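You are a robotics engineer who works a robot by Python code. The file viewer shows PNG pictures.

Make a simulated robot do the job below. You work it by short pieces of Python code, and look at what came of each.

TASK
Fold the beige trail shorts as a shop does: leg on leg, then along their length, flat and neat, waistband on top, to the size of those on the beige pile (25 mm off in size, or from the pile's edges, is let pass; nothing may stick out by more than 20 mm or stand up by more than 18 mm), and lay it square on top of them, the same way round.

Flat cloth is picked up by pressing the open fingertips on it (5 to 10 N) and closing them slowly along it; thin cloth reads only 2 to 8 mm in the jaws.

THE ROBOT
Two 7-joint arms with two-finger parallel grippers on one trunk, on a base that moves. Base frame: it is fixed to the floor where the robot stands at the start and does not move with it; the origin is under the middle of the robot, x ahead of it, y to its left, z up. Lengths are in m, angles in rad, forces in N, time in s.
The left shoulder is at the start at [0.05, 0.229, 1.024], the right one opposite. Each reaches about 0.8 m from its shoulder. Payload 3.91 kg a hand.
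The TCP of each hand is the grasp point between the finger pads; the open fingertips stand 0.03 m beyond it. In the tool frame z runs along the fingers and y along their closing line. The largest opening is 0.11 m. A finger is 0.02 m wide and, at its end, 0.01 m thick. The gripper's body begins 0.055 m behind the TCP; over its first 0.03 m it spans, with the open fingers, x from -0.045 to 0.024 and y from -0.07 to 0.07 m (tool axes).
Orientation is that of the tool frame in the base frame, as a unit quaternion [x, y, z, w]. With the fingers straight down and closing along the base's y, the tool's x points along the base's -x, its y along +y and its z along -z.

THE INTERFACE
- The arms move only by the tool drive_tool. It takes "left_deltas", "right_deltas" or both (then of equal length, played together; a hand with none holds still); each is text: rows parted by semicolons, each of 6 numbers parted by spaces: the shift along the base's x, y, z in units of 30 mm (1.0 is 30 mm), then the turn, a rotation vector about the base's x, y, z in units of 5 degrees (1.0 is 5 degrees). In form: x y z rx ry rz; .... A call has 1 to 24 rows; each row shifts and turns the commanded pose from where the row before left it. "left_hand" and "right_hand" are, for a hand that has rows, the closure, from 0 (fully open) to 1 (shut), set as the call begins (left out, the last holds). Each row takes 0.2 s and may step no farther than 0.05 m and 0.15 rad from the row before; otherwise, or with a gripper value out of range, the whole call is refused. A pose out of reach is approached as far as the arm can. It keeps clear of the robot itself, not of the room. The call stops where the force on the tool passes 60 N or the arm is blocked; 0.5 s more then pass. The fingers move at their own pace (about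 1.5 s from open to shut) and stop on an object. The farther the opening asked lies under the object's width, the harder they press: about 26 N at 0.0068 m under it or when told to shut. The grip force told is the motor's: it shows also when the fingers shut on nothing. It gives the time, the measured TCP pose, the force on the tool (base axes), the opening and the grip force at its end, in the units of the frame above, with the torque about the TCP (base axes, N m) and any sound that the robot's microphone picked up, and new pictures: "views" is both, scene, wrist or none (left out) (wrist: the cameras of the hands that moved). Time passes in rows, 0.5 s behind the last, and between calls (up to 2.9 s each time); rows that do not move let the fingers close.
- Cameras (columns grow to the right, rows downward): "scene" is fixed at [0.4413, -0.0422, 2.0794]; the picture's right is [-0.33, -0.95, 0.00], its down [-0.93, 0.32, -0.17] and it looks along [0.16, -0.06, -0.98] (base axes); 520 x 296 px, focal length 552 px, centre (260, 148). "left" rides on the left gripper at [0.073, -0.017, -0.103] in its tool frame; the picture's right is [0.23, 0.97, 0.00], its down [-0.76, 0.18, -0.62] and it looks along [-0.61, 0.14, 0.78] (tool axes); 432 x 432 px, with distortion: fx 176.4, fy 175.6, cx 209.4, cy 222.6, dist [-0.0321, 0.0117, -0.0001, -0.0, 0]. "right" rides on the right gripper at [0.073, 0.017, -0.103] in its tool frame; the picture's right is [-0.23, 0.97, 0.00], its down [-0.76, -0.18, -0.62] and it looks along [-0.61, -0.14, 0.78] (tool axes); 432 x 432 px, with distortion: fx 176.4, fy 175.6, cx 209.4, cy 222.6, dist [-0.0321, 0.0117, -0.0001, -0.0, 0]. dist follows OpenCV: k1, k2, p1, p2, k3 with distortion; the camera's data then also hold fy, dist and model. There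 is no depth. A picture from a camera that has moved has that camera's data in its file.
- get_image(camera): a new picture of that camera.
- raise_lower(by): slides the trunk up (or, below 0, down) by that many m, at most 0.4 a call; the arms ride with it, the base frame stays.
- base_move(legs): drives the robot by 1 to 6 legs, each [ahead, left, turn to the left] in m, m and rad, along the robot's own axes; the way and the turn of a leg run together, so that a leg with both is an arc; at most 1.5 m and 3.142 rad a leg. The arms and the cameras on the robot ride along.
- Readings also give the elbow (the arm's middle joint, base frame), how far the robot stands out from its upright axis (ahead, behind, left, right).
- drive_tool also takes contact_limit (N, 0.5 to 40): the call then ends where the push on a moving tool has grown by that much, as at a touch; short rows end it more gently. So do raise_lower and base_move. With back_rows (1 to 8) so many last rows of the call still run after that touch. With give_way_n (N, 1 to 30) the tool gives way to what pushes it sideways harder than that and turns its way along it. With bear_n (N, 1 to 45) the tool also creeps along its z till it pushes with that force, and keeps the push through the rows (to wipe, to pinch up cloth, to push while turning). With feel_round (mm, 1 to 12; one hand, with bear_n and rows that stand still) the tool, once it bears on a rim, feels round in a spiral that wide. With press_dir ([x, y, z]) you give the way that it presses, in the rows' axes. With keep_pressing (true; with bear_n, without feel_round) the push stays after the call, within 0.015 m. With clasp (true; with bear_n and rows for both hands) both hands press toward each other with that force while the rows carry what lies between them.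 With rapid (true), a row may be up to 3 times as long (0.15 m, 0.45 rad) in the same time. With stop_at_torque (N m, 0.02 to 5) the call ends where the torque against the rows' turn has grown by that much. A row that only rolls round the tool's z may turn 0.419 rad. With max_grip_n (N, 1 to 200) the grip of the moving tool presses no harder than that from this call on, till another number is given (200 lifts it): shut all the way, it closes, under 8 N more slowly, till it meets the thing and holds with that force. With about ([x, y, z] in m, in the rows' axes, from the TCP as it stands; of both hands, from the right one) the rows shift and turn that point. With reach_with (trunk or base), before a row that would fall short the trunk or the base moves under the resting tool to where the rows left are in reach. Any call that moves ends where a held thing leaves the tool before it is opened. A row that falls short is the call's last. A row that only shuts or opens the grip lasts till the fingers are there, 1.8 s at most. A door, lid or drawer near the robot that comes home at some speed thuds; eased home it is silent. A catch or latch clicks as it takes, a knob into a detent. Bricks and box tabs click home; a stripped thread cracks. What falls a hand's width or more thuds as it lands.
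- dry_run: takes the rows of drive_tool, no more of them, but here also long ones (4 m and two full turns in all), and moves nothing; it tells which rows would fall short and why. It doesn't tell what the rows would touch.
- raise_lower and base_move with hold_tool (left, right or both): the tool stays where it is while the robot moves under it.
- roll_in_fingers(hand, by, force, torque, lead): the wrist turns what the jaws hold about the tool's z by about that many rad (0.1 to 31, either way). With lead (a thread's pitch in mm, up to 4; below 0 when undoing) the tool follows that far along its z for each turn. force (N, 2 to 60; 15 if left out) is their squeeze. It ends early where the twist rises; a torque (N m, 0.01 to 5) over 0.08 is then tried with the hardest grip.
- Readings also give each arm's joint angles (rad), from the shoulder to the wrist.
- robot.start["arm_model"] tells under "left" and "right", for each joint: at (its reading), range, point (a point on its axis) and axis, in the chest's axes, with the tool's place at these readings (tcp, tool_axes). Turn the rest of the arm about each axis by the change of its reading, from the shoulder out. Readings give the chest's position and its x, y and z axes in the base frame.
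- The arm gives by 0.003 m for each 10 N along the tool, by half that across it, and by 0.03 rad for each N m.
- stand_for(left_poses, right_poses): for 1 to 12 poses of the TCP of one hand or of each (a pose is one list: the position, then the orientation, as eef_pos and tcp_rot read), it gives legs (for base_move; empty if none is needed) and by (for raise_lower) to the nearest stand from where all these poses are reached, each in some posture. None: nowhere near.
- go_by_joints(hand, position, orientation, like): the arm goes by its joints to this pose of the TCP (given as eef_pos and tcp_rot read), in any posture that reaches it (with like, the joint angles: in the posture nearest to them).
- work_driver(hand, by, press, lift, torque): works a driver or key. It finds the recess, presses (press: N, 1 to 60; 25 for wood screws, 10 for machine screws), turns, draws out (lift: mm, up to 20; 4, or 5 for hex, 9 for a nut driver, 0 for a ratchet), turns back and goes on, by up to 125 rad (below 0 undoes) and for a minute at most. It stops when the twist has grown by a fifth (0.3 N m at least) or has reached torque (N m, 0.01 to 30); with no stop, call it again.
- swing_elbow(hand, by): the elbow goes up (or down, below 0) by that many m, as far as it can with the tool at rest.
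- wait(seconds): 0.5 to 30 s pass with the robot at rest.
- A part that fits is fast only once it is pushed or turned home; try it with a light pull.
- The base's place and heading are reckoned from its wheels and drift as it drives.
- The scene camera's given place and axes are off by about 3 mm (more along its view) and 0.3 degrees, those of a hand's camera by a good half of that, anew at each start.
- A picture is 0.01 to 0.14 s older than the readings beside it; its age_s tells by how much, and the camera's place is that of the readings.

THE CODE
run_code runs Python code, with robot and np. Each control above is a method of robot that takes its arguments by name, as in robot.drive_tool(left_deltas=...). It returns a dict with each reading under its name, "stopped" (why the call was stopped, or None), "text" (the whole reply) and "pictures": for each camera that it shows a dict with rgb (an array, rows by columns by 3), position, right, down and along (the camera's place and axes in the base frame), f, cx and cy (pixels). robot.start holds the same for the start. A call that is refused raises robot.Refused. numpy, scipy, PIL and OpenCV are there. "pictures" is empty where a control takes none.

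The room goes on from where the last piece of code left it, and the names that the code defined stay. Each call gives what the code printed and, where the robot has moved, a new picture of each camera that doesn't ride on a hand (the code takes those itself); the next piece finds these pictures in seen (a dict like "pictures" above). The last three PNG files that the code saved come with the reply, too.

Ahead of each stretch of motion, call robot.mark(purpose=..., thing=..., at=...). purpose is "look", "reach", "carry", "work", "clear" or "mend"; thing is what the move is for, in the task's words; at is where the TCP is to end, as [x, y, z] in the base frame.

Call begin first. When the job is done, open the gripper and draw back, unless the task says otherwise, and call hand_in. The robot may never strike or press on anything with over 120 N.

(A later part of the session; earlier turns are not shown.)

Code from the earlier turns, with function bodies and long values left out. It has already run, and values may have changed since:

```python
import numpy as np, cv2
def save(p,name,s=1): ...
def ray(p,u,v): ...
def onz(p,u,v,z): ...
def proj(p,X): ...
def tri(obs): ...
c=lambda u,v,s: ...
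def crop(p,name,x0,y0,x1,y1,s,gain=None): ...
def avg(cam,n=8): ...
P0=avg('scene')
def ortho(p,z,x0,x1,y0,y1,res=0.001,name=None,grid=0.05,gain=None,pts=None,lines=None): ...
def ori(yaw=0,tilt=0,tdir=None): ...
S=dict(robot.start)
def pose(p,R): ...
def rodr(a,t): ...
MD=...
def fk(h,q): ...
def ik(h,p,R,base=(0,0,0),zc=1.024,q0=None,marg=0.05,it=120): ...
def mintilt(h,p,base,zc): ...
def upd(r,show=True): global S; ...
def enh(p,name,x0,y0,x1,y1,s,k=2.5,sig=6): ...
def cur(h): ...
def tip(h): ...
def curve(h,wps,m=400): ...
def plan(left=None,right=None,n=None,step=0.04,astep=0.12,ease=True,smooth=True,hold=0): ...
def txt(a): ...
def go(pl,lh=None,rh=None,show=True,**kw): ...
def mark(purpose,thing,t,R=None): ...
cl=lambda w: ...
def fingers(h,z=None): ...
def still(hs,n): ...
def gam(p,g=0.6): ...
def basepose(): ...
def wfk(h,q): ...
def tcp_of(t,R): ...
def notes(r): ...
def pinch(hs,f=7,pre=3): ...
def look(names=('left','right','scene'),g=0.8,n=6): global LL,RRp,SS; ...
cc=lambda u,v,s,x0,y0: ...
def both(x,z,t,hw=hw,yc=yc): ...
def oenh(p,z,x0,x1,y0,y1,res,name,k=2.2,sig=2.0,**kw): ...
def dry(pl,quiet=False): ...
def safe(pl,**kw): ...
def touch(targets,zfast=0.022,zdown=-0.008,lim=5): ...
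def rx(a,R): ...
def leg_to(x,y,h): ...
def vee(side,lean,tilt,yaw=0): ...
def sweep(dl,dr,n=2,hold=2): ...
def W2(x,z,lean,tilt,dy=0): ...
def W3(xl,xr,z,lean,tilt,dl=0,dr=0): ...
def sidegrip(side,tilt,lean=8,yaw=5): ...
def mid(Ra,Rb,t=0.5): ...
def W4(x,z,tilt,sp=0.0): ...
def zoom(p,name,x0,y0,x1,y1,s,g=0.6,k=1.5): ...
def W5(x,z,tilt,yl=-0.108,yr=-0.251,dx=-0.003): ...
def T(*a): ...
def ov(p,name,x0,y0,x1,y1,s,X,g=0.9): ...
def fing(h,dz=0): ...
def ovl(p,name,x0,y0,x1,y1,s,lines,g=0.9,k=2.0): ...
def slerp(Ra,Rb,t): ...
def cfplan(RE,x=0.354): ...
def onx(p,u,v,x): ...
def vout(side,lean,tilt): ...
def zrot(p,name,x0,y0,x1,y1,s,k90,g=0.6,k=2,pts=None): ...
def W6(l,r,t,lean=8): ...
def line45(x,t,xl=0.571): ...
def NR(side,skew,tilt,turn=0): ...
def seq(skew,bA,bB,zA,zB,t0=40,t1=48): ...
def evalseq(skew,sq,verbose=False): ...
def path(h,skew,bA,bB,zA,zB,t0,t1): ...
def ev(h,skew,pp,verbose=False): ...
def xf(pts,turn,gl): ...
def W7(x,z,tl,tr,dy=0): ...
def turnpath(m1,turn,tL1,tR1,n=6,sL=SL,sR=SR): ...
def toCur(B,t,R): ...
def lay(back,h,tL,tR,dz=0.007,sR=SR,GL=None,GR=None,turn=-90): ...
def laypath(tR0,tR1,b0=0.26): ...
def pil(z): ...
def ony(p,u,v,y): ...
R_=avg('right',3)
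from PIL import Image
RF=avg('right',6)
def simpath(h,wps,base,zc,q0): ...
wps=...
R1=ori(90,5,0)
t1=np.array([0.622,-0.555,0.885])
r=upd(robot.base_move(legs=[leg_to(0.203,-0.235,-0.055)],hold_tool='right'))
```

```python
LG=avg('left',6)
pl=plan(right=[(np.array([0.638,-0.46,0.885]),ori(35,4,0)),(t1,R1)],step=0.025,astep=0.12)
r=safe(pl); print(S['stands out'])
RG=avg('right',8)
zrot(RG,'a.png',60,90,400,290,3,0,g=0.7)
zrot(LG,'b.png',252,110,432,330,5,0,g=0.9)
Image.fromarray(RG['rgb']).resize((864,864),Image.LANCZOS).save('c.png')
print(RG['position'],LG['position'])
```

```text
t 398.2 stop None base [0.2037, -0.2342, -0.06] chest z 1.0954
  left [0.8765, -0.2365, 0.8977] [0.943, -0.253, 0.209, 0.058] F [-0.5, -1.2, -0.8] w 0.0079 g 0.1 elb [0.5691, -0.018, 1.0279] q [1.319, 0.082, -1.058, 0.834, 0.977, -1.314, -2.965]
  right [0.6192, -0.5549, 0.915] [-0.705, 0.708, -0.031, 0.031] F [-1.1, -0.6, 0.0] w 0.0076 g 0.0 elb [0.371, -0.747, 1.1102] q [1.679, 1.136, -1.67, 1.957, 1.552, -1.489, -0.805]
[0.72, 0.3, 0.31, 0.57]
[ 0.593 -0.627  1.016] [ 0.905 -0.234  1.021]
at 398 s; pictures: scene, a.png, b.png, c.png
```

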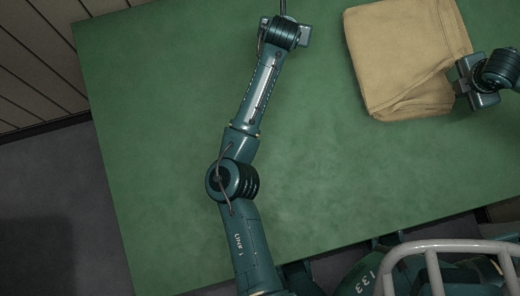

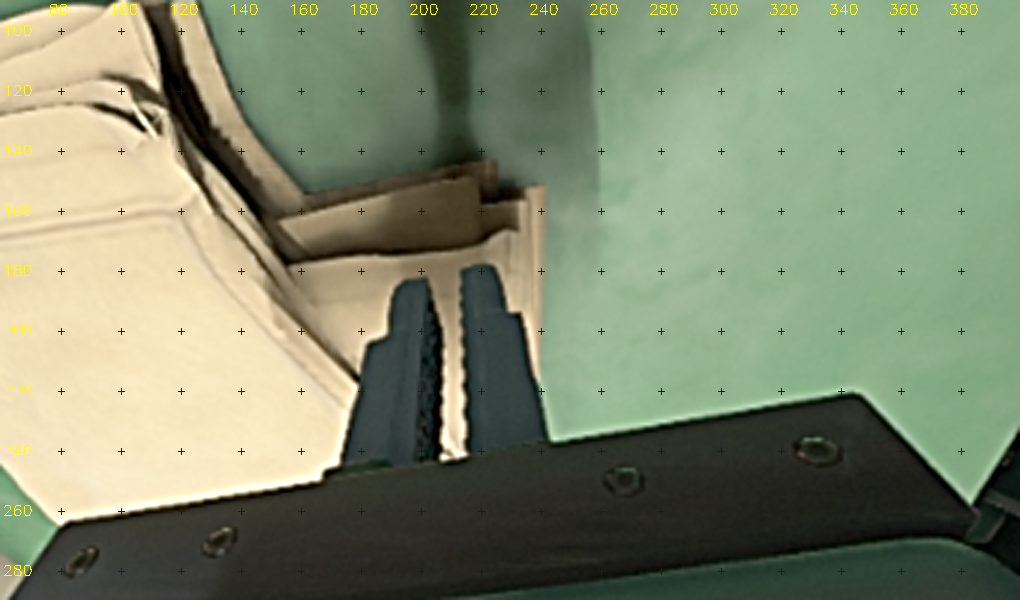

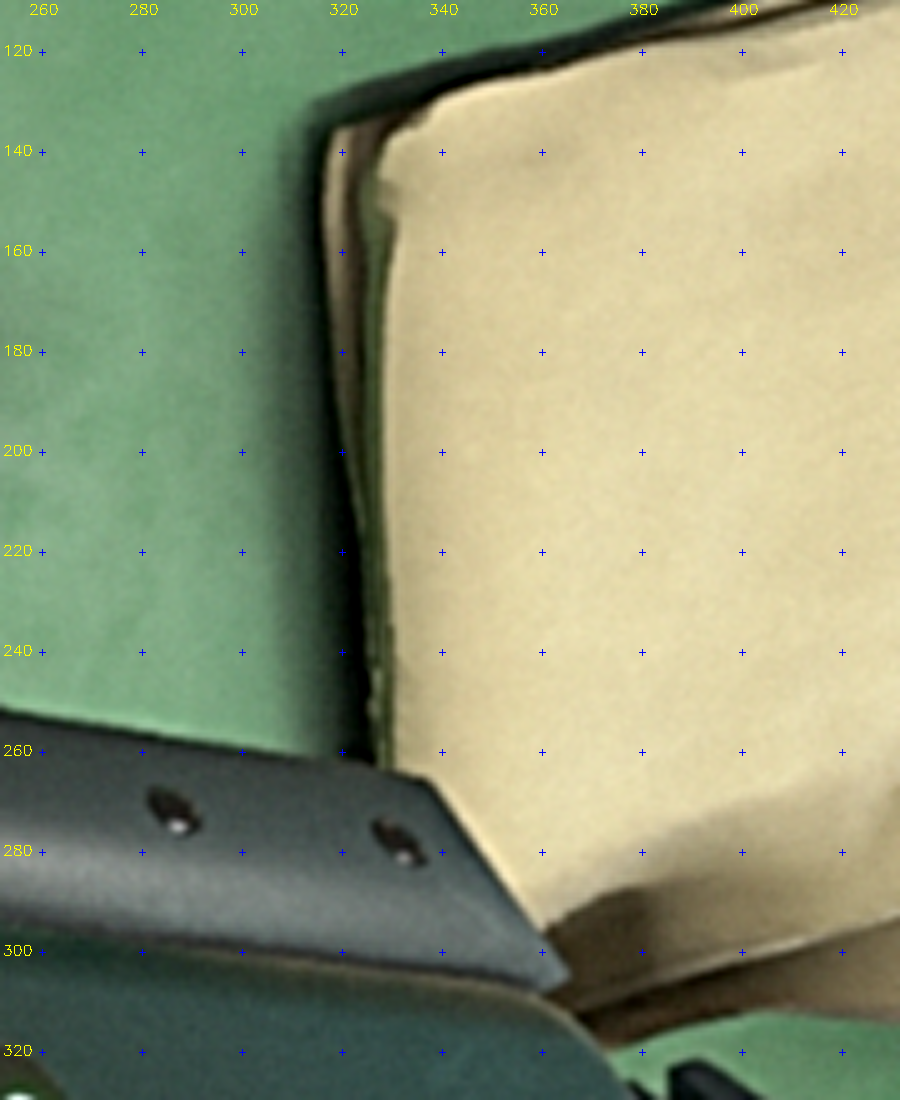

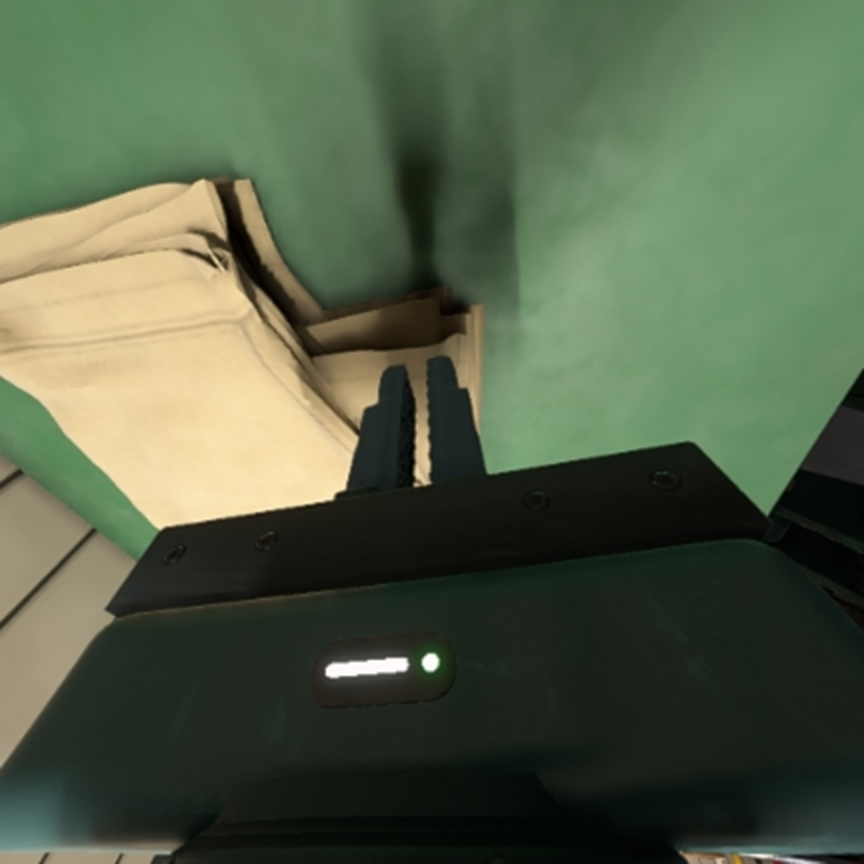

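```python
zrot(RG,'a.png',140,125,260,205,8,0,g=0.55,k=1.6)
for nm,(u,v) in dict(A=(219,148.5),B=(224,143),C=(240.5,151.5),D=(235,156),E=(231,166),F=(153,162),G=(160,154),H=(157,177),I=(200,175)).items():
    print(nm,[onz(RG,u,v,z) for z in(0.803,0.815,0.83,0.845)])
P=avg('scene',8)
oenh(P,0.825,0.55,0.95,-0.74,-0.30,0.00045,'b.png',lines=[pil(0.825)])
oenh(P0,0.825,0.55,0.95,-0.74,-0.30,0.00045,'c.png')
```

```text
A [array([ 0.614, -0.567,  0.803]), array([ 0.613, -0.571,  0.815]), array([ 0.612, -0.575,  0.83 ]), array([ 0.61 , -0.579,  0.845])]
B [array([ 0.608, -0.572,  0.803]), array([ 0.607, -0.575,  0.815]), array([ 0.606, -0.579,  0.83 ]), array([ 0.605, -0.583,  0.845])]
C [array([ 0.591, -0.559,  0.803]), array([ 0.591, -0.563,  0.815]), array([ 0.591, -0.567,  0.83 ]), array([ 0.591, -0.572,  0.845])]
D [array([ 0.598, -0.555,  0.803]), array([ 0.597, -0.559,  0.815]), array([ 0.597, -0.564,  0.83 ]), array([ 0.597, -0.569,  0.845])]
E [array([ 0.604, -0.543,  0.803]), array([ 0.604, -0.548,  0.815]), array([ 0.603, -0.554,  0.83 ]), array([ 0.602, -0.56 ,  0.845])]
F [array([ 0.7  , -0.568,  0.803]), array([ 0.694, -0.572,  0.815]), array([ 0.686, -0.576,  0.83 ]), array([ 0.679, -0.58 ,  0.845])]
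G [array([ 0.687, -0.576,  0.803]), array([ 0.681, -0.579,  0.815]), array([ 0.675, -0.582,  0.83 ]), array([ 0.668, -0.586,  0.845])]
H [array([ 0.703, -0.548,  0.803]), array([ 0.697, -0.553,  0.815]), array([ 0.689, -0.558,  0.83 ]), array([ 0.681, -0.564,  0.845])]
I [array([ 0.645, -0.539,  0.803]), array([ 0.642, -0.544,  0.815]), array([ 0.639, -0.551,  0.83 ]), array([ 0.635, -0.557,  0.845])]
at 398 s; pictures: a.png, b.png, c.png
```

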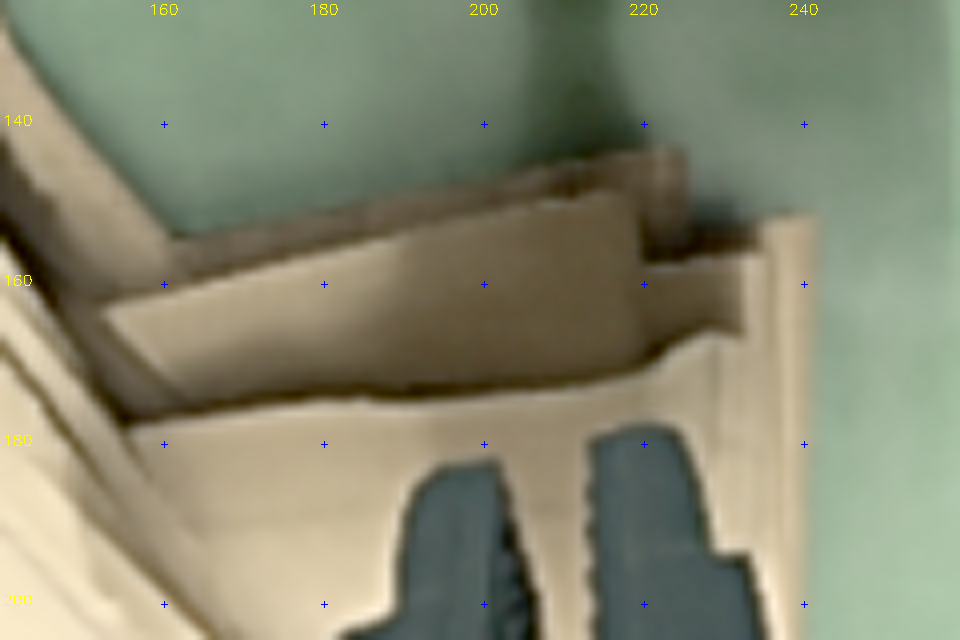

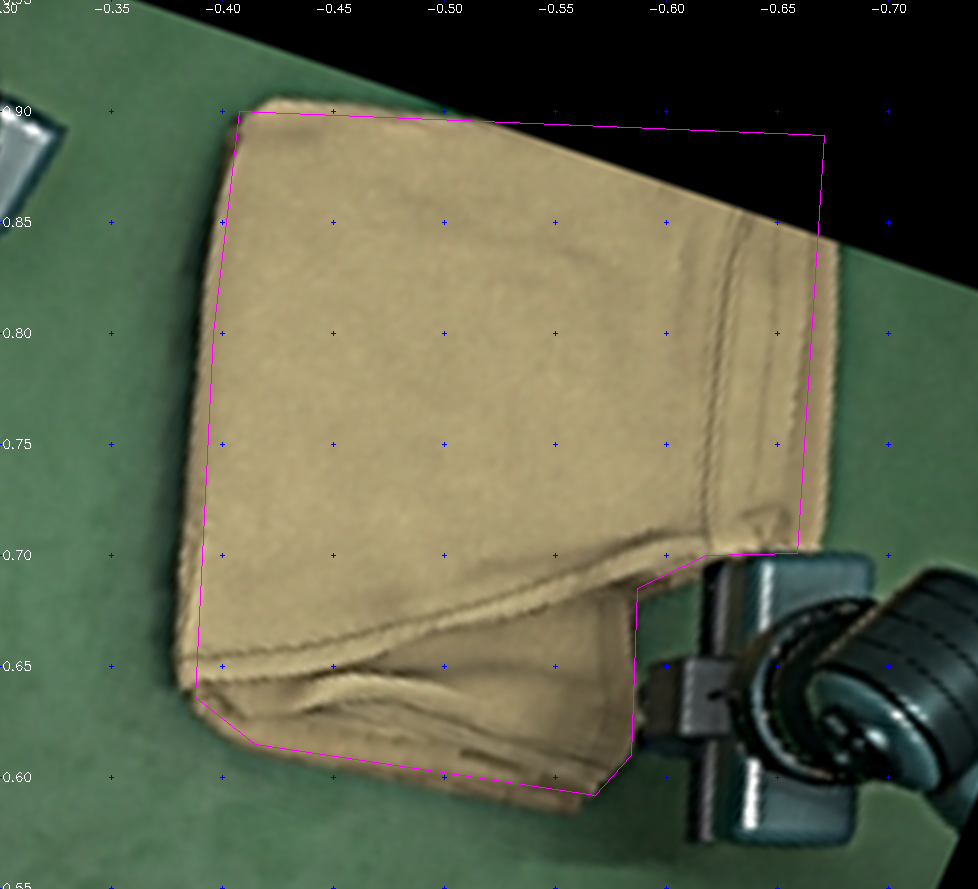

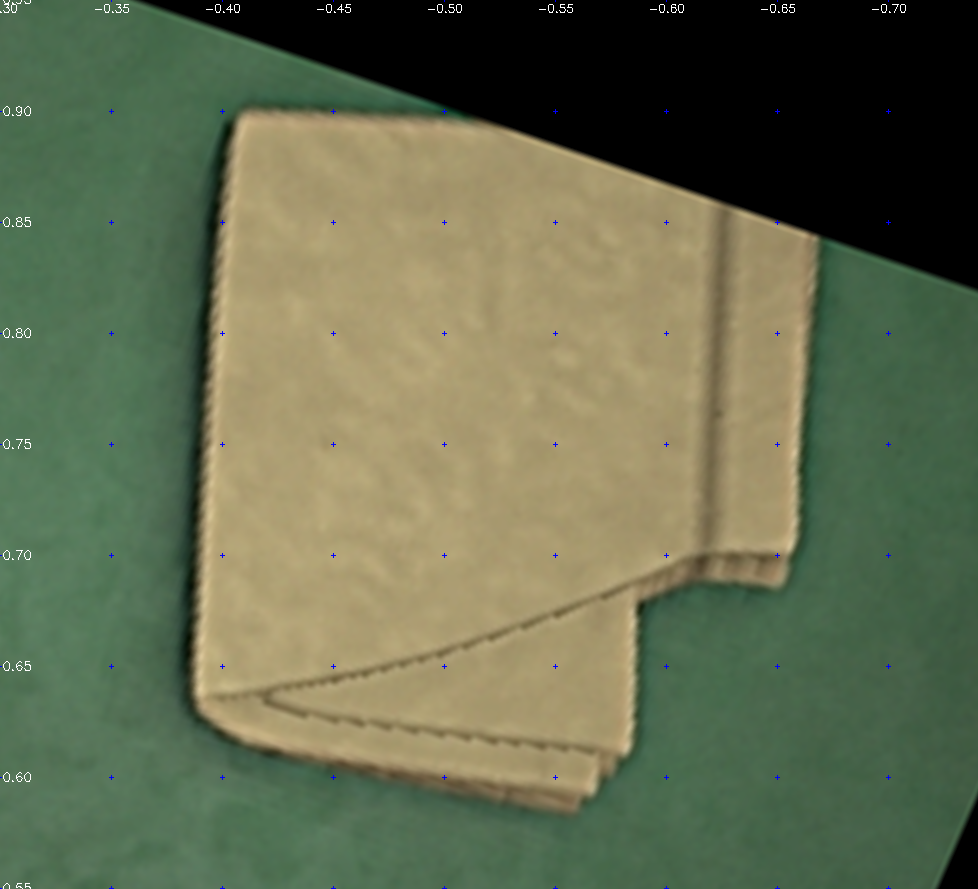

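```python
def dense(c,n=60):
    c=np.array(c,float); s=np.r_[0,np.cumsum(np.linalg.norm(np.diff(c,axis=0),axis=1))]; t=np.linspace(0,s[-1],n)
    return np.stack([np.interp(t,s,c[:,k]) for k in(0,1)],1)
def match(p,cp,q,cq):
    cq=dense(cq,200)
    for u,v in cp:
        best=min(((tri([(p,u,v),(q,a,b)]),a,b) for a,b in cq),key=lambda o:o[0][1].sum())
        print((u,v),best[0][0],best[0][1],round(best[1]),round(best[2]))
zrot(RF,'a.png',20,135,140,265,7,0,g=0.6,k=2)
match(RG,[(232,166),(226,166),(219,171),(210,173),(200,174),(190,174.5),(180,174),(170,175.5)],RF,[(46,161),(40,164),(36,175),(33.5,185),(37,194),(45,202),(60,210),(73,215),(92,231)])
```

```text
(232, 166) [ 0.601 -0.556  0.837] [0. 0.] 38 170
(226, 166) [ 0.607 -0.56   0.843] [0. 0.] 35 179
(219, 171) [ 0.614 -0.56   0.851] [0. 0.] 35 189
(210, 173) [ 0.623 -0.56   0.853] [0. 0.] 41 198
(200, 174) [ 0.633 -0.56   0.851] [0. 0.] 51 205
(190, 174.5) [ 0.644 -0.56   0.847] [0. 0.] 63 211
(180, 174) [ 0.657 -0.56   0.84 ] [0. 0.] 74 216
(170, 175.5) [ 0.669 -0.56   0.839] [0. 0.] 82 223
at 398 s; pictures: a.png
```

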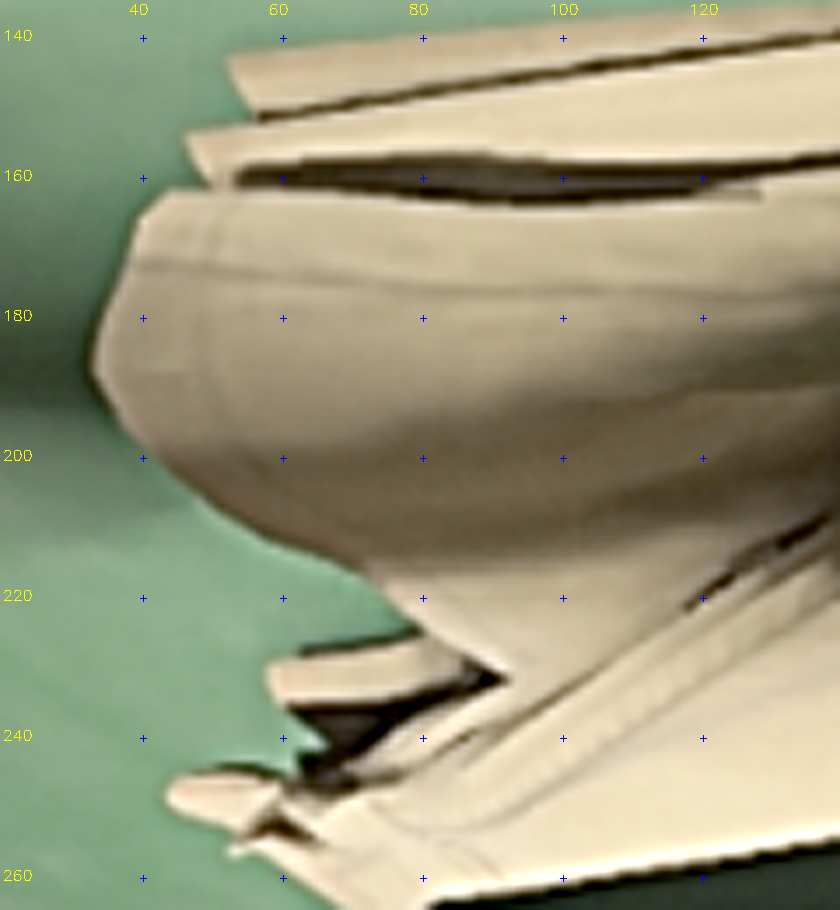

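```python
b=S['robot x, y, heading']
for tilt in(35,45,50):
    for o in simpath('right',[((0.625,-0.54,0.875),ori(90,tilt,90))],b,1.0954,S['right_joint angles']): print(tilt,*o)
R2=ori(90,45,90); t2=np.array([0.625,-0.54,0.875])
pl=plan(right=[(t2,R2)],step=0.02,astep=0.11); print(dry(pl))
```

```text
35 [ 0.625 -0.54   0.875] 0.0 [ 0.341 -0.759  1.085] -0.759 [ 1.49  1.24 -1.59  1.69  2.12 -1.27 -1.31]
45 [ 0.625 -0.54   0.875] 0.0 [ 0.335 -0.761  1.078] -0.761 [ 1.41  1.26 -1.58  1.6   2.31 -1.26 -1.47]
50 [ 0.625 -0.54   0.875] 0.0 [ 0.334 -0.761  1.073] -0.762 [ 1.38  1.26 -1.57  1.56  2.41 -1.26 -1.56]
rows 9 every row is in reach
True
at 398 s; pictures: scene
```

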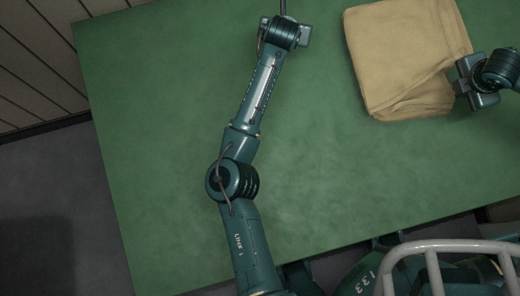

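```python
R2=ori(90,43,90); t2=np.array([0.625,-0.535,0.875])
mark('look','beige trail shorts',t2,R2)
r=safe(plan(right=[(t2,R2)],step=0.02,astep=0.11)); print(S['stands out'])
RH=avg('right',10)
zrot(RH,'a.png',130,110,290,220,6,0,g=0.5,k=1.6)
zrot(RH,'b.png',0,70,180,240,5,0,g=0.8,k=1.8)
Image.fromarray(RH['rgb']).resize((864,864),Image.LANCZOS).save('c.png')
print(RH['position'])
```

```text
t 400.3 stop None base [0.2037, -0.2342, -0.06] chest z 1.0935
  left [0.8765, -0.2364, 0.8977] [0.943, -0.253, 0.209, 0.058] F [-0.5, -1.1, -0.7] w 0.0079 g 0.1 elb [0.5691, -0.018, 1.0271] q [1.323, 0.082, -1.056, 0.836, 0.979, -1.318, -2.964]
  right [0.625, -0.5555, 0.8973] [0.658, -0.657, -0.259, -0.261] F [-1.4, -0.3, -0.9] w 0.0076 g 0.1 elb [0.3369, -0.761, 1.0781] q [1.438, 1.255, -1.587, 1.632, 2.274, -1.248, -1.429]
[0.72, 0.3, 0.31, 0.58]
[ 0.608 -0.679  0.923]
at 400 s; pictures: scene, a.png, b.png, c.png
```

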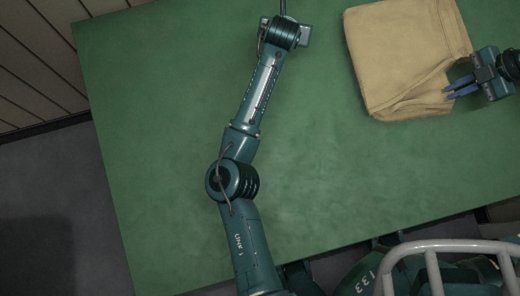

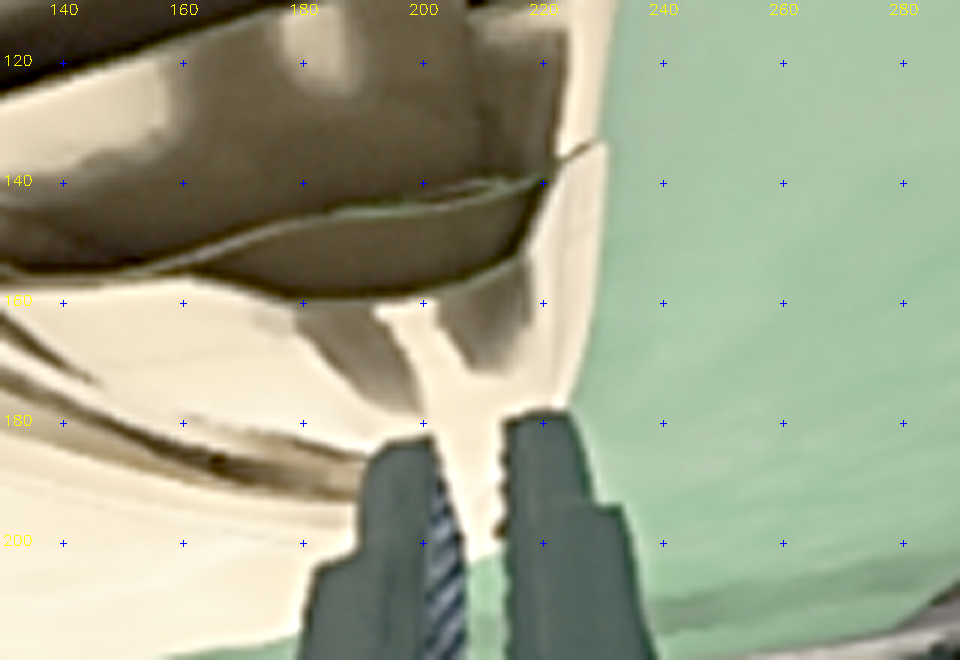

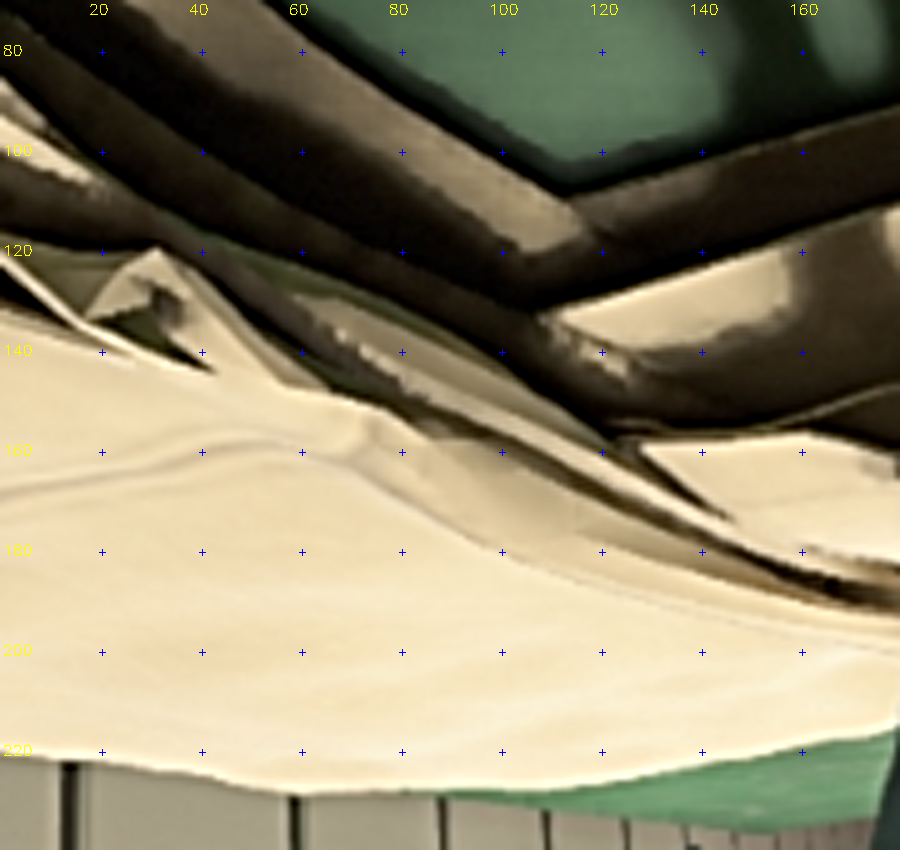

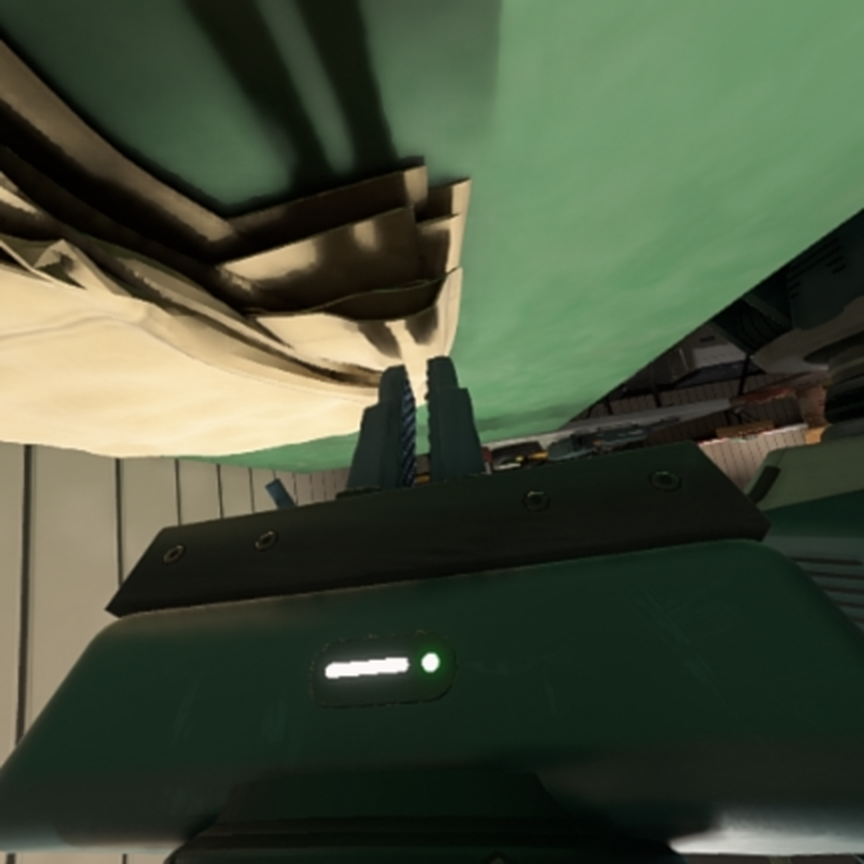

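```python
def zup(p,name,x0,y0,x1,y1,s,lo=0,hi=255,g=1):
    a=p['rgb'].astype(np.float32)[y0:y1,x0:x1]
    a=np.clip((a-lo)/(hi-lo),0,1)**g
    a=cv2.resize(a,None,fx=s,fy=s,interpolation=cv2.INTER_CUBIC)
    im=(np.clip(a,0,1)*255).astype(np.uint8)[::-1,::-1].copy()
    H,W=im.shape[:2]
    for u in range((x0//20+1)*20,x1,20):
        cv2.putText(im,str(u),(int(W-(u-x0+.5)*s)-12,14),0,0.5,(255,0,0),1)
        for v in range((y0//20+1)*20,y1,20): cv2.drawMarker(im,(int(W-(u-x0+.5)*s),int(H-(v-y0+.5)*s)),(0,0,255),cv2.MARKER_CROSS,7,1)
    for v in range((y0//20+1)*20,y1,20): cv2.putText(im,str(v),(2,int(H-(v-y0+.5)*s)+5),0,0.5,(255,0,0),1)
    Image.fromarray(im).save(name)
RH=avg('right',16)
zup(RH,'a.png',100,85,240,185,7,lo=5,hi=90,g=0.7)
zup(RH,'b.png',0,70,250,240,4,g=0.6)
print('lower edge'); 
for u,v in[(221,139.5),(210,142),(200,144),(190,145),(180,147),(170,151),(160,154),(150,155),(135,155)]: print((u,v),ony(RH,u,v,-0.558),ony(RH,u,v,-0.545))
print('upper edge')
for u,v in[(230,133),(221,139),(216,152),(200,159),(180,159),(160,155.5),(140,157)]: print((u,v),ony(RH,u,v,-0.56))
im=RH['rgb'].astype(float)
print('skyline')
for u in range(0,180,12):
    col=im[200:240,u]; k=col[:,0]
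    v=200+np.argmax(k[:-1]-k[1:])+0.5
    print(u,v,ony(RH,u,v,-0.405),ony(RH,u,v,-0.42),onx(RH,u,v,0.895))
```

```text
lower edge
(221, 139.5) [ 0.607 -0.558  0.843] [ 0.607 -0.545  0.835]
(210, 142) [ 0.615 -0.558  0.843] [ 0.616 -0.545  0.835]
(200, 144) [ 0.623 -0.558  0.843] [ 0.625 -0.545  0.834]
(190, 145) [ 0.631 -0.558  0.842] [ 0.633 -0.545  0.833]
(180, 147) [ 0.639 -0.558  0.841] [ 0.642 -0.545  0.832]
(170, 151) [ 0.647 -0.558  0.842] [ 0.651 -0.545  0.834]
(160, 154) [ 0.656 -0.558  0.843] [ 0.661 -0.545  0.834]
(150, 155) [ 0.664 -0.558  0.842] [ 0.67  -0.545  0.833]
(135, 155) [ 0.677 -0.558  0.838] [ 0.684 -0.545  0.829]
upper edge
(230, 133) [ 0.6   -0.56   0.841]
(221, 139) [ 0.607 -0.56   0.844]
(216, 152) [ 0.612 -0.56   0.853]
(200, 159) [ 0.625 -0.56   0.856]
(180, 159) [ 0.639 -0.56   0.852]
(160, 155.5) [ 0.655 -0.56   0.845]
(140, 157) [ 0.671 -0.56   0.842]
skyline
0 219.5 [ 1.076 -0.405  0.796] [ 1.051 -0.42   0.803] [ 0.895 -0.511  0.845]
12 221.5 [ 1.046 -0.405  0.806] [ 1.022 -0.42   0.812] [ 0.895 -0.499  0.846]
24 222.5 [ 1.016 -0.405  0.814] [ 0.993 -0.42   0.82 ] [ 0.895 -0.486  0.846]
36 223.5 [ 0.987 -0.405  0.821] [ 0.966 -0.42   0.826] [ 0.895 -0.471  0.845]
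48 226.5 [ 0.958 -0.405  0.832] [ 0.939 -0.42   0.837] [ 0.895 -0.454  0.848]
60 228.5 [ 0.931 -0.405  0.84 ] [ 0.913 -0.42   0.845] [ 0.895 -0.435  0.849]
72 227.5 [ 0.904 -0.405  0.843] [ 0.888 -0.42   0.847] [ 0.895 -0.413  0.845]
84 227.5 [ 0.878 -0.405  0.847] [ 0.863 -0.42   0.852] [ 0.895 -0.388  0.843]
96 227.5 [ 0.853 -0.405  0.852] [ 0.84  -0.42   0.856] [ 0.895 -0.358  0.84 ]
108 227.5 [ 0.829 -0.405  0.856] [ 0.817 -0.42   0.86 ] [ 0.895 -0.323  0.836]
120 226.5 [ 0.805 -0.405  0.858] [ 0.794 -0.42   0.862] [ 0.895 -0.28   0.829]
132 223.5 [ 0.781 -0.405  0.857] [ 0.772 -0.42   0.861] [ 0.895 -0.226  0.814]
144 221.5 [ 0.759 -0.405  0.858] [ 0.75  -0.42   0.861] [ 0.895 -0.158  0.799]
156 219.5 [ 0.737 -0.405  0.858] [ 0.73  -0.42   0.862] [ 0.895 -0.07   0.779]
168 217.5 [ 0.715 -0.405  0.859] [ 0.709 -0.42   0.862] [0.895 0.052 0.751]
at 400 s; pictures: a.png, b.png
```

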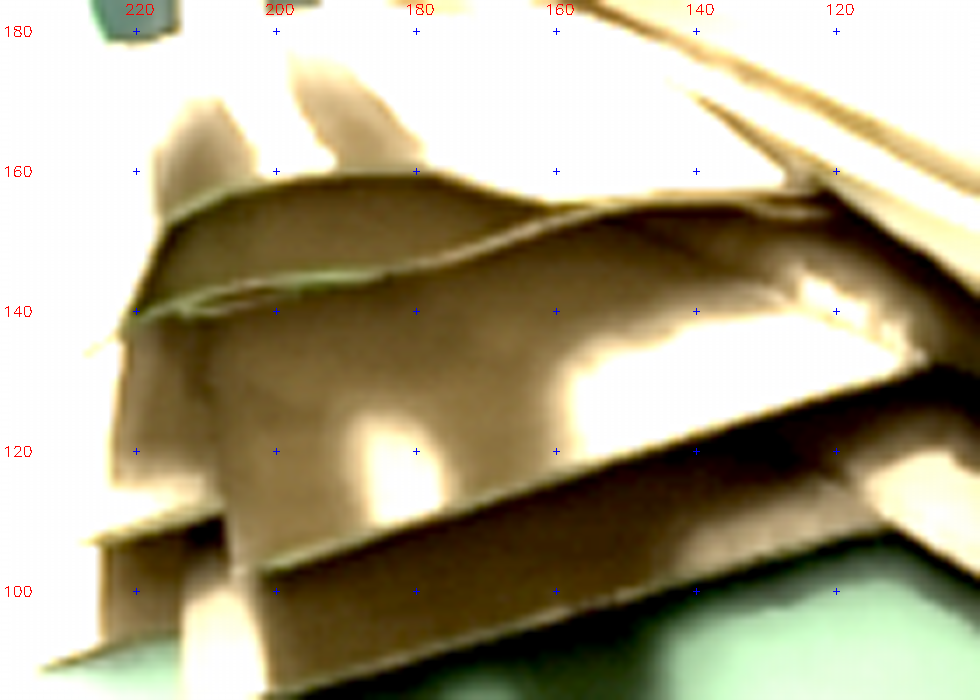

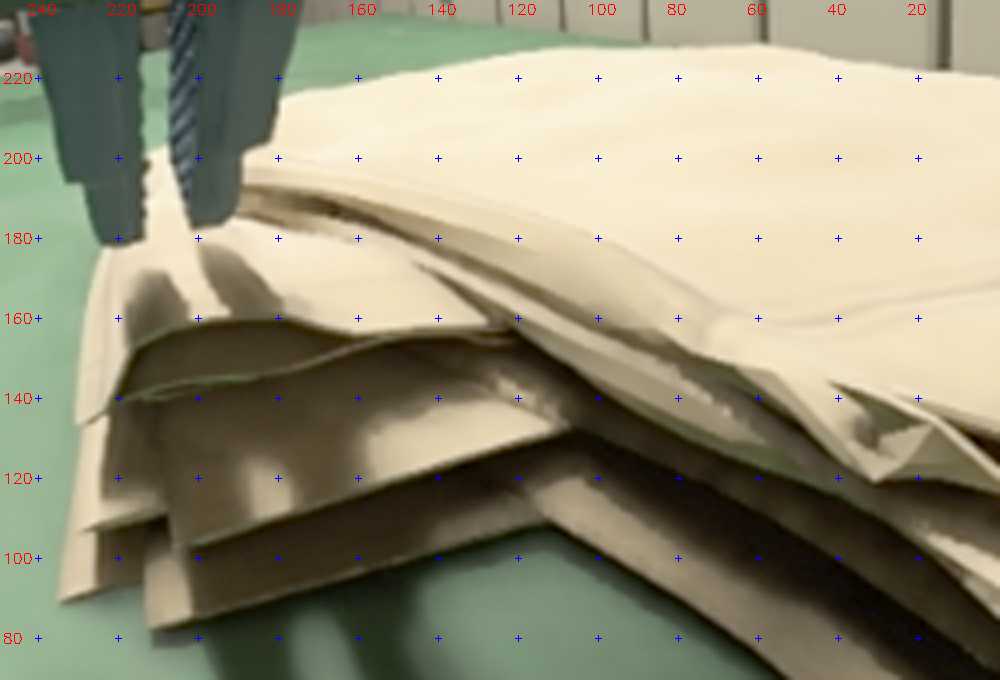

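```python
print('A',tri([(RH,206,102.5),(RG,219,148.5)]),'B',tri([(RH,212.5,79),(RG,224,143)]),'C',tri([(RH,234,89),(RG,240.5,151.5)]),'D',tri([(RH,228,107),(RG,235,156)]),'E',tri([(RH,230,133),(RG,232,166)]))
R3=ori(90,63,90); t3=np.array([0.63,-0.535,0.872])
for o in simpath('right',[(t3,R3)],b,1.0935,S['right_joint angles']): print(*o)
print('cam',t3+R3.apply([0.073,0.017,-0.133]))
pl=plan(right=[(t3,R3)],step=0.02,astep=0.09); print(dry(pl))
```

```text
A (array([ 0.613, -0.573,  0.823]), array([0., 0.])) B (array([ 0.606, -0.573,  0.806]), array([0.001, 0.001])) C (array([ 0.591, -0.559,  0.805]), array([0., 0.])) D (array([ 0.597, -0.56 ,  0.82 ]), array([0., 0.])) E (array([ 0.6  , -0.558,  0.84 ]), array([0.001, 0.001]))
[ 0.63  -0.535  0.872] 0.0003 [ 0.342 -0.757  1.056] -0.761 [ 1.26  1.22 -1.55  1.43  2.65 -1.31 -1.75]
cam [ 0.613 -0.687  0.867]
rows 5 every row is in reach
True
at 400 s; pictures: scene
```

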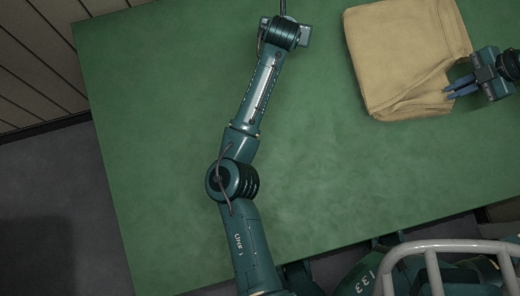

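```python
mark('look','beige trail shorts',t3,R3)
r=safe(pl); print(S['stands out'])
RI=avg('right',20)
zup(RI,'a.png',100,120,250,220,7,lo=5,hi=100,g=0.7)
zup(RI,'b.png',0,110,250,280,4,g=0.6)
Image.fromarray(RI['rgb'][::-1,::-1]).resize((864,864),Image.LANCZOS).save('c.png')
print(RI['position'])
```

```text
t 401.6 stop None base [0.2037, -0.2342, -0.06] chest z 1.0972
  left [0.8765, -0.2366, 0.8976] [0.943, -0.253, 0.209, 0.058] F [-0.6, -1.2, -0.5] w 0.0079 g 0.1 elb [0.5681, -0.0181, 1.029] q [1.318, 0.082, -1.058, 0.834, 0.977, -1.311, -2.965]
  right [0.6298, -0.5626, 0.885] [0.603, -0.602, -0.369, -0.371] F [-1.5, 0.7, -0.5] w 0.0076 g 0.0 elb [0.3431, -0.757, 1.0572] q [1.244, 1.216, -1.538, 1.421, 2.648, -1.307, -1.766]
[0.72, 0.3, 0.31, 0.57]
[ 0.613 -0.687  0.867]
at 402 s; pictures: scene, a.png, b.png, c.png
```

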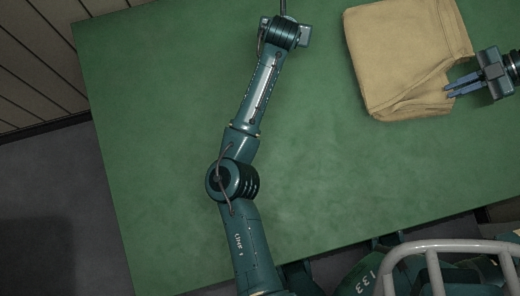

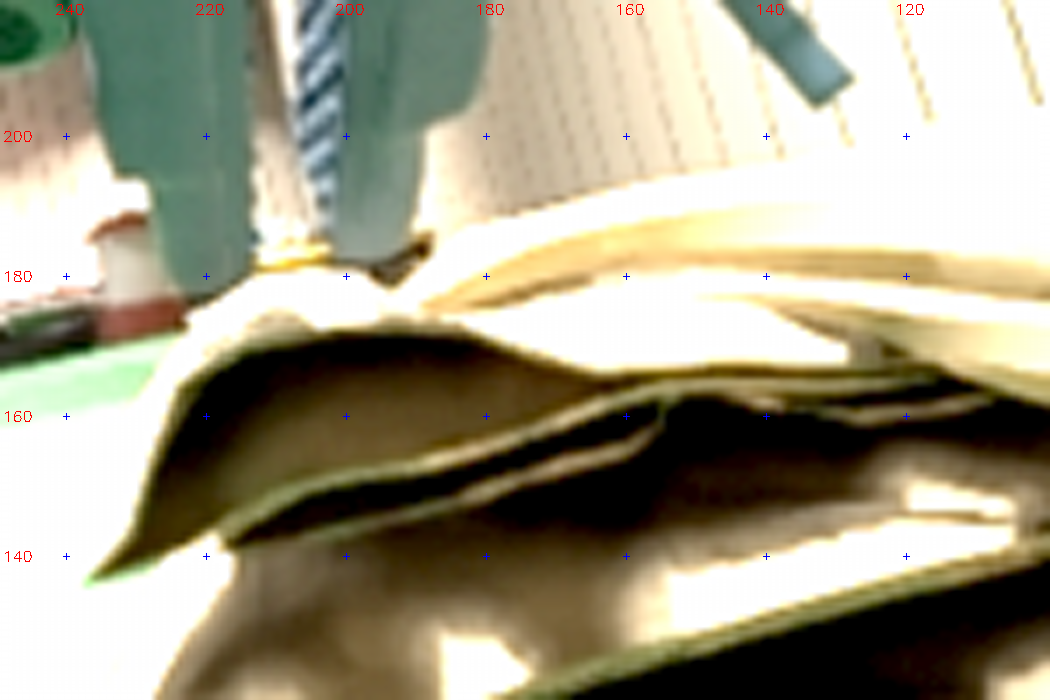

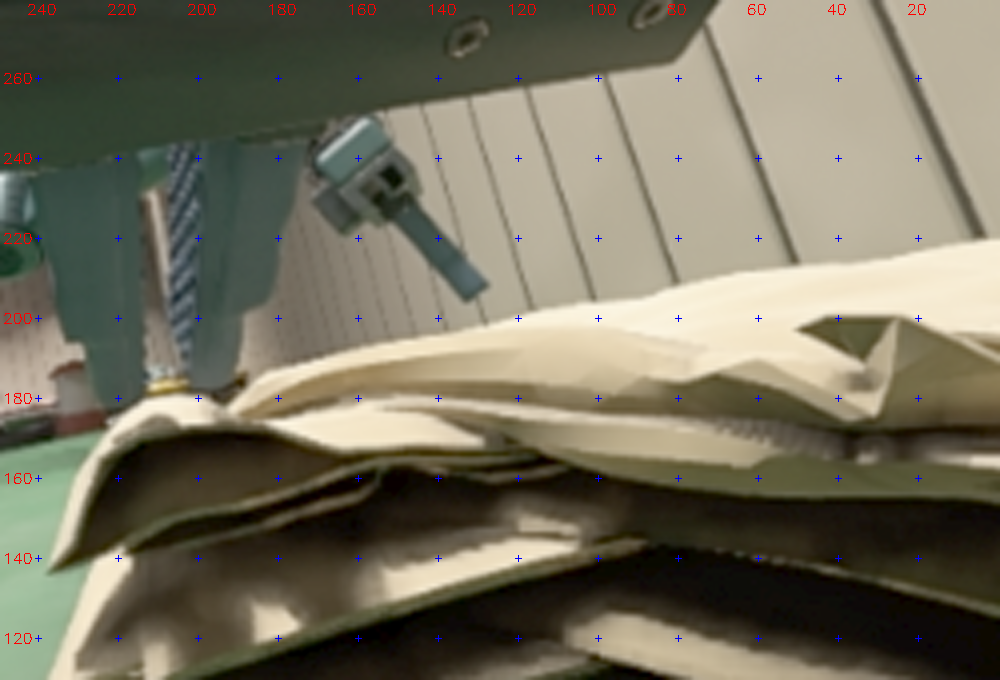

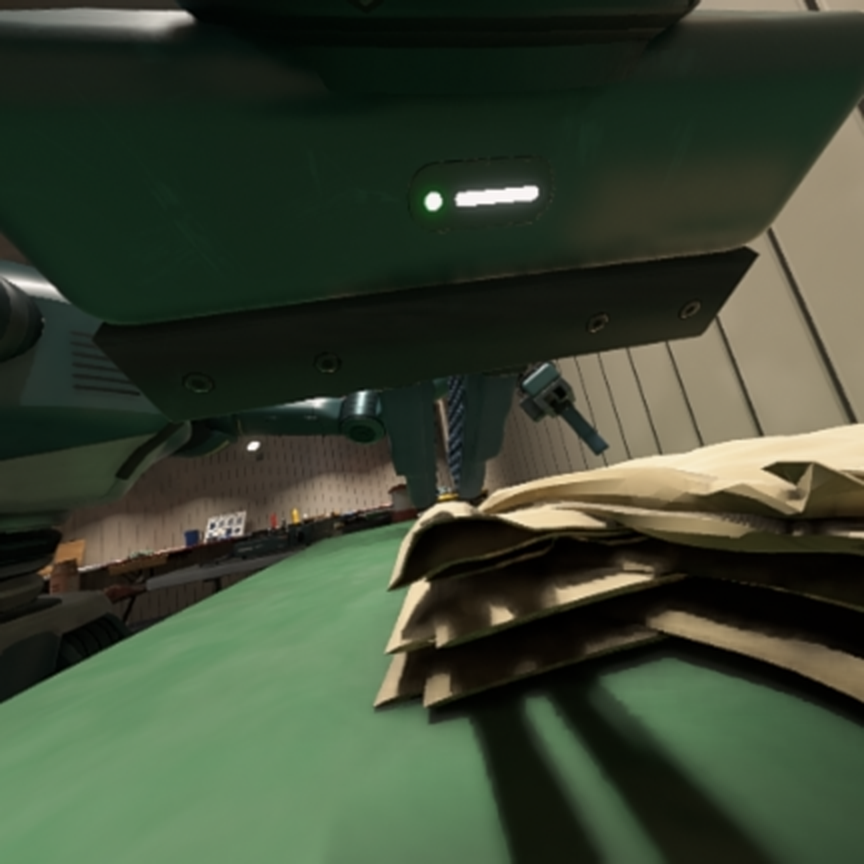

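```python
print('E',tri([(RI,237,136.5),(RH,230,133),(RG,232,166)]))
print('lower corner',tri([(RI,216.5,141),(RH,212,139.5)]),ony(RI,216.5,141,-0.55))
print('lower hem'); 
for u,v in[(200,144.5),(180,149.5),(160,155),(126,159),(110,162)]: print((u,v),ony(RI,u,v,-0.55))
print('upper hem top')
for u,v in[(224,163),(212,170),(190,172),(165,166),(140,167),(120,166)]: print((u,v),ony(RI,u,v,-0.56))
print('ridge',[ony(RI,205,181,y) for y in(-0.5,-0.46)])
print('pile edge',[ony(RI,u,v,-0.573) for u,v in[(200,110.5),(160,124.5),(120,137.5),(90,144)]])
print('band near', tri([(RI,31,175),(RH,31,119.5)]), tri([(RI,50,197),(RH,42,144)]), tri([(RI,25,200),(RH,17,134)]))
im=RI['rgb'].astype(float)
print('skyline')
for u in list(range(0,190,12)):
    v0=int(220-u*0.17)-8
    col=im[v0:v0+16,u,0]; v=v0+np.argmax(col[:-1]-col[1:])+0.5
    print(u,v,ony(RI,u,v,-0.405),ony(RI,u,v,-0.5),ony(RI,u,v,-0.62))
zup(RI,'a.png',0,140,120,230,8,g=1.0)
zup(RH,'b.png',0,90,120,180,8,g=1.0)
zup(RG,'c.png',40,80,160,170,8,g=1.3)
```

```text
E (array([ 0.601, -0.556,  0.837]), array([0.001, 0.002, 0.001]))
lower corner (array([ 0.615, -0.545,  0.833]), array([0.001, 0.001])) [ 0.615 -0.55   0.834]
lower hem
(200, 144.5) [ 0.627 -0.55   0.834]
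(180, 149.5) [ 0.643 -0.55   0.834]
(160, 155) [ 0.659 -0.55   0.834]
(126, 159) [ 0.687 -0.55   0.831]
(110, 162) [ 0.701 -0.55   0.83 ]
upper hem top
(224, 163) [ 0.613 -0.56   0.852]
(212, 170) [ 0.622 -0.56   0.855]
(190, 172) [ 0.637 -0.56   0.853]
(165, 166) [ 0.654 -0.56   0.845]
(140, 167) [ 0.673 -0.56   0.841]
(120, 166) [ 0.688 -0.56   0.837]
ridge [array([ 0.635, -0.5  ,  0.858]), array([ 0.64 , -0.46 ,  0.856])]
pile edge [array([ 0.621, -0.573,  0.821]), array([ 0.647, -0.573,  0.822]), array([ 0.675, -0.573,  0.823]), array([ 0.696, -0.573,  0.822])]
band near (array([ 0.698, -0.615,  0.845]), array([0., 0.])) (array([ 0.699, -0.61 ,  0.855]), array([0., 0.])) (array([ 0.701, -0.62 ,  0.855]), array([0., 0.]))
skyline
0 219.5 [ 1.051 -0.405  0.843] [ 0.903 -0.5    0.851] [ 0.717 -0.62   0.861]
12 218.5 [ 1.024 -0.405  0.846] [ 0.885 -0.5    0.853] [ 0.71  -0.62   0.862]
24 215.5 [ 0.996 -0.405  0.845] [ 0.867 -0.5    0.852] [ 0.704 -0.62   0.862]
36 213.5 [ 0.969 -0.405  0.846] [ 0.849 -0.5    0.853] [ 0.697 -0.62   0.862]
48 213.5 [ 0.944 -0.405  0.851] [ 0.832 -0.5    0.856] [ 0.691 -0.62   0.863]
60 211.5 [ 0.918 -0.405  0.852] [ 0.815 -0.5    0.857] [ 0.685 -0.62   0.863]
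72 209.5 [ 0.892 -0.405  0.853] [ 0.798 -0.5    0.858] [ 0.679 -0.62   0.864]
84 206.5 [ 0.867 -0.405  0.853] [ 0.781 -0.5    0.857] [ 0.673 -0.62   0.863]
96 204.5 [ 0.843 -0.405  0.854] [ 0.765 -0.5    0.858] [ 0.667 -0.62   0.864]
108 202.5 [ 0.819 -0.405  0.855] [ 0.75  -0.5    0.859] [ 0.662 -0.62   0.864]
120 200.5 [ 0.796 -0.405  0.856] [ 0.735 -0.5    0.859] [ 0.656 -0.62   0.864]
132 197.5 [ 0.774 -0.405  0.855] [ 0.719 -0.5    0.859] [ 0.651 -0.62   0.864]
144 195.5 [ 0.752 -0.405  0.856] [ 0.705 -0.5    0.86 ] [ 0.646 -0.62   0.864]
156 193.5 [ 0.731 -0.405  0.857] [ 0.691 -0.5    0.86 ] [ 0.641 -0.62   0.864]
168 190.5 [ 0.709 -0.405  0.856] [ 0.677 -0.5    0.86 ] [ 0.636 -0.62   0.864]
180 186.5 [ 0.688 -0.405  0.854] [ 0.663 -0.5    0.858] [ 0.63  -0.62   0.864]
at 402 s; pictures: a.png, b.png, c.png
```

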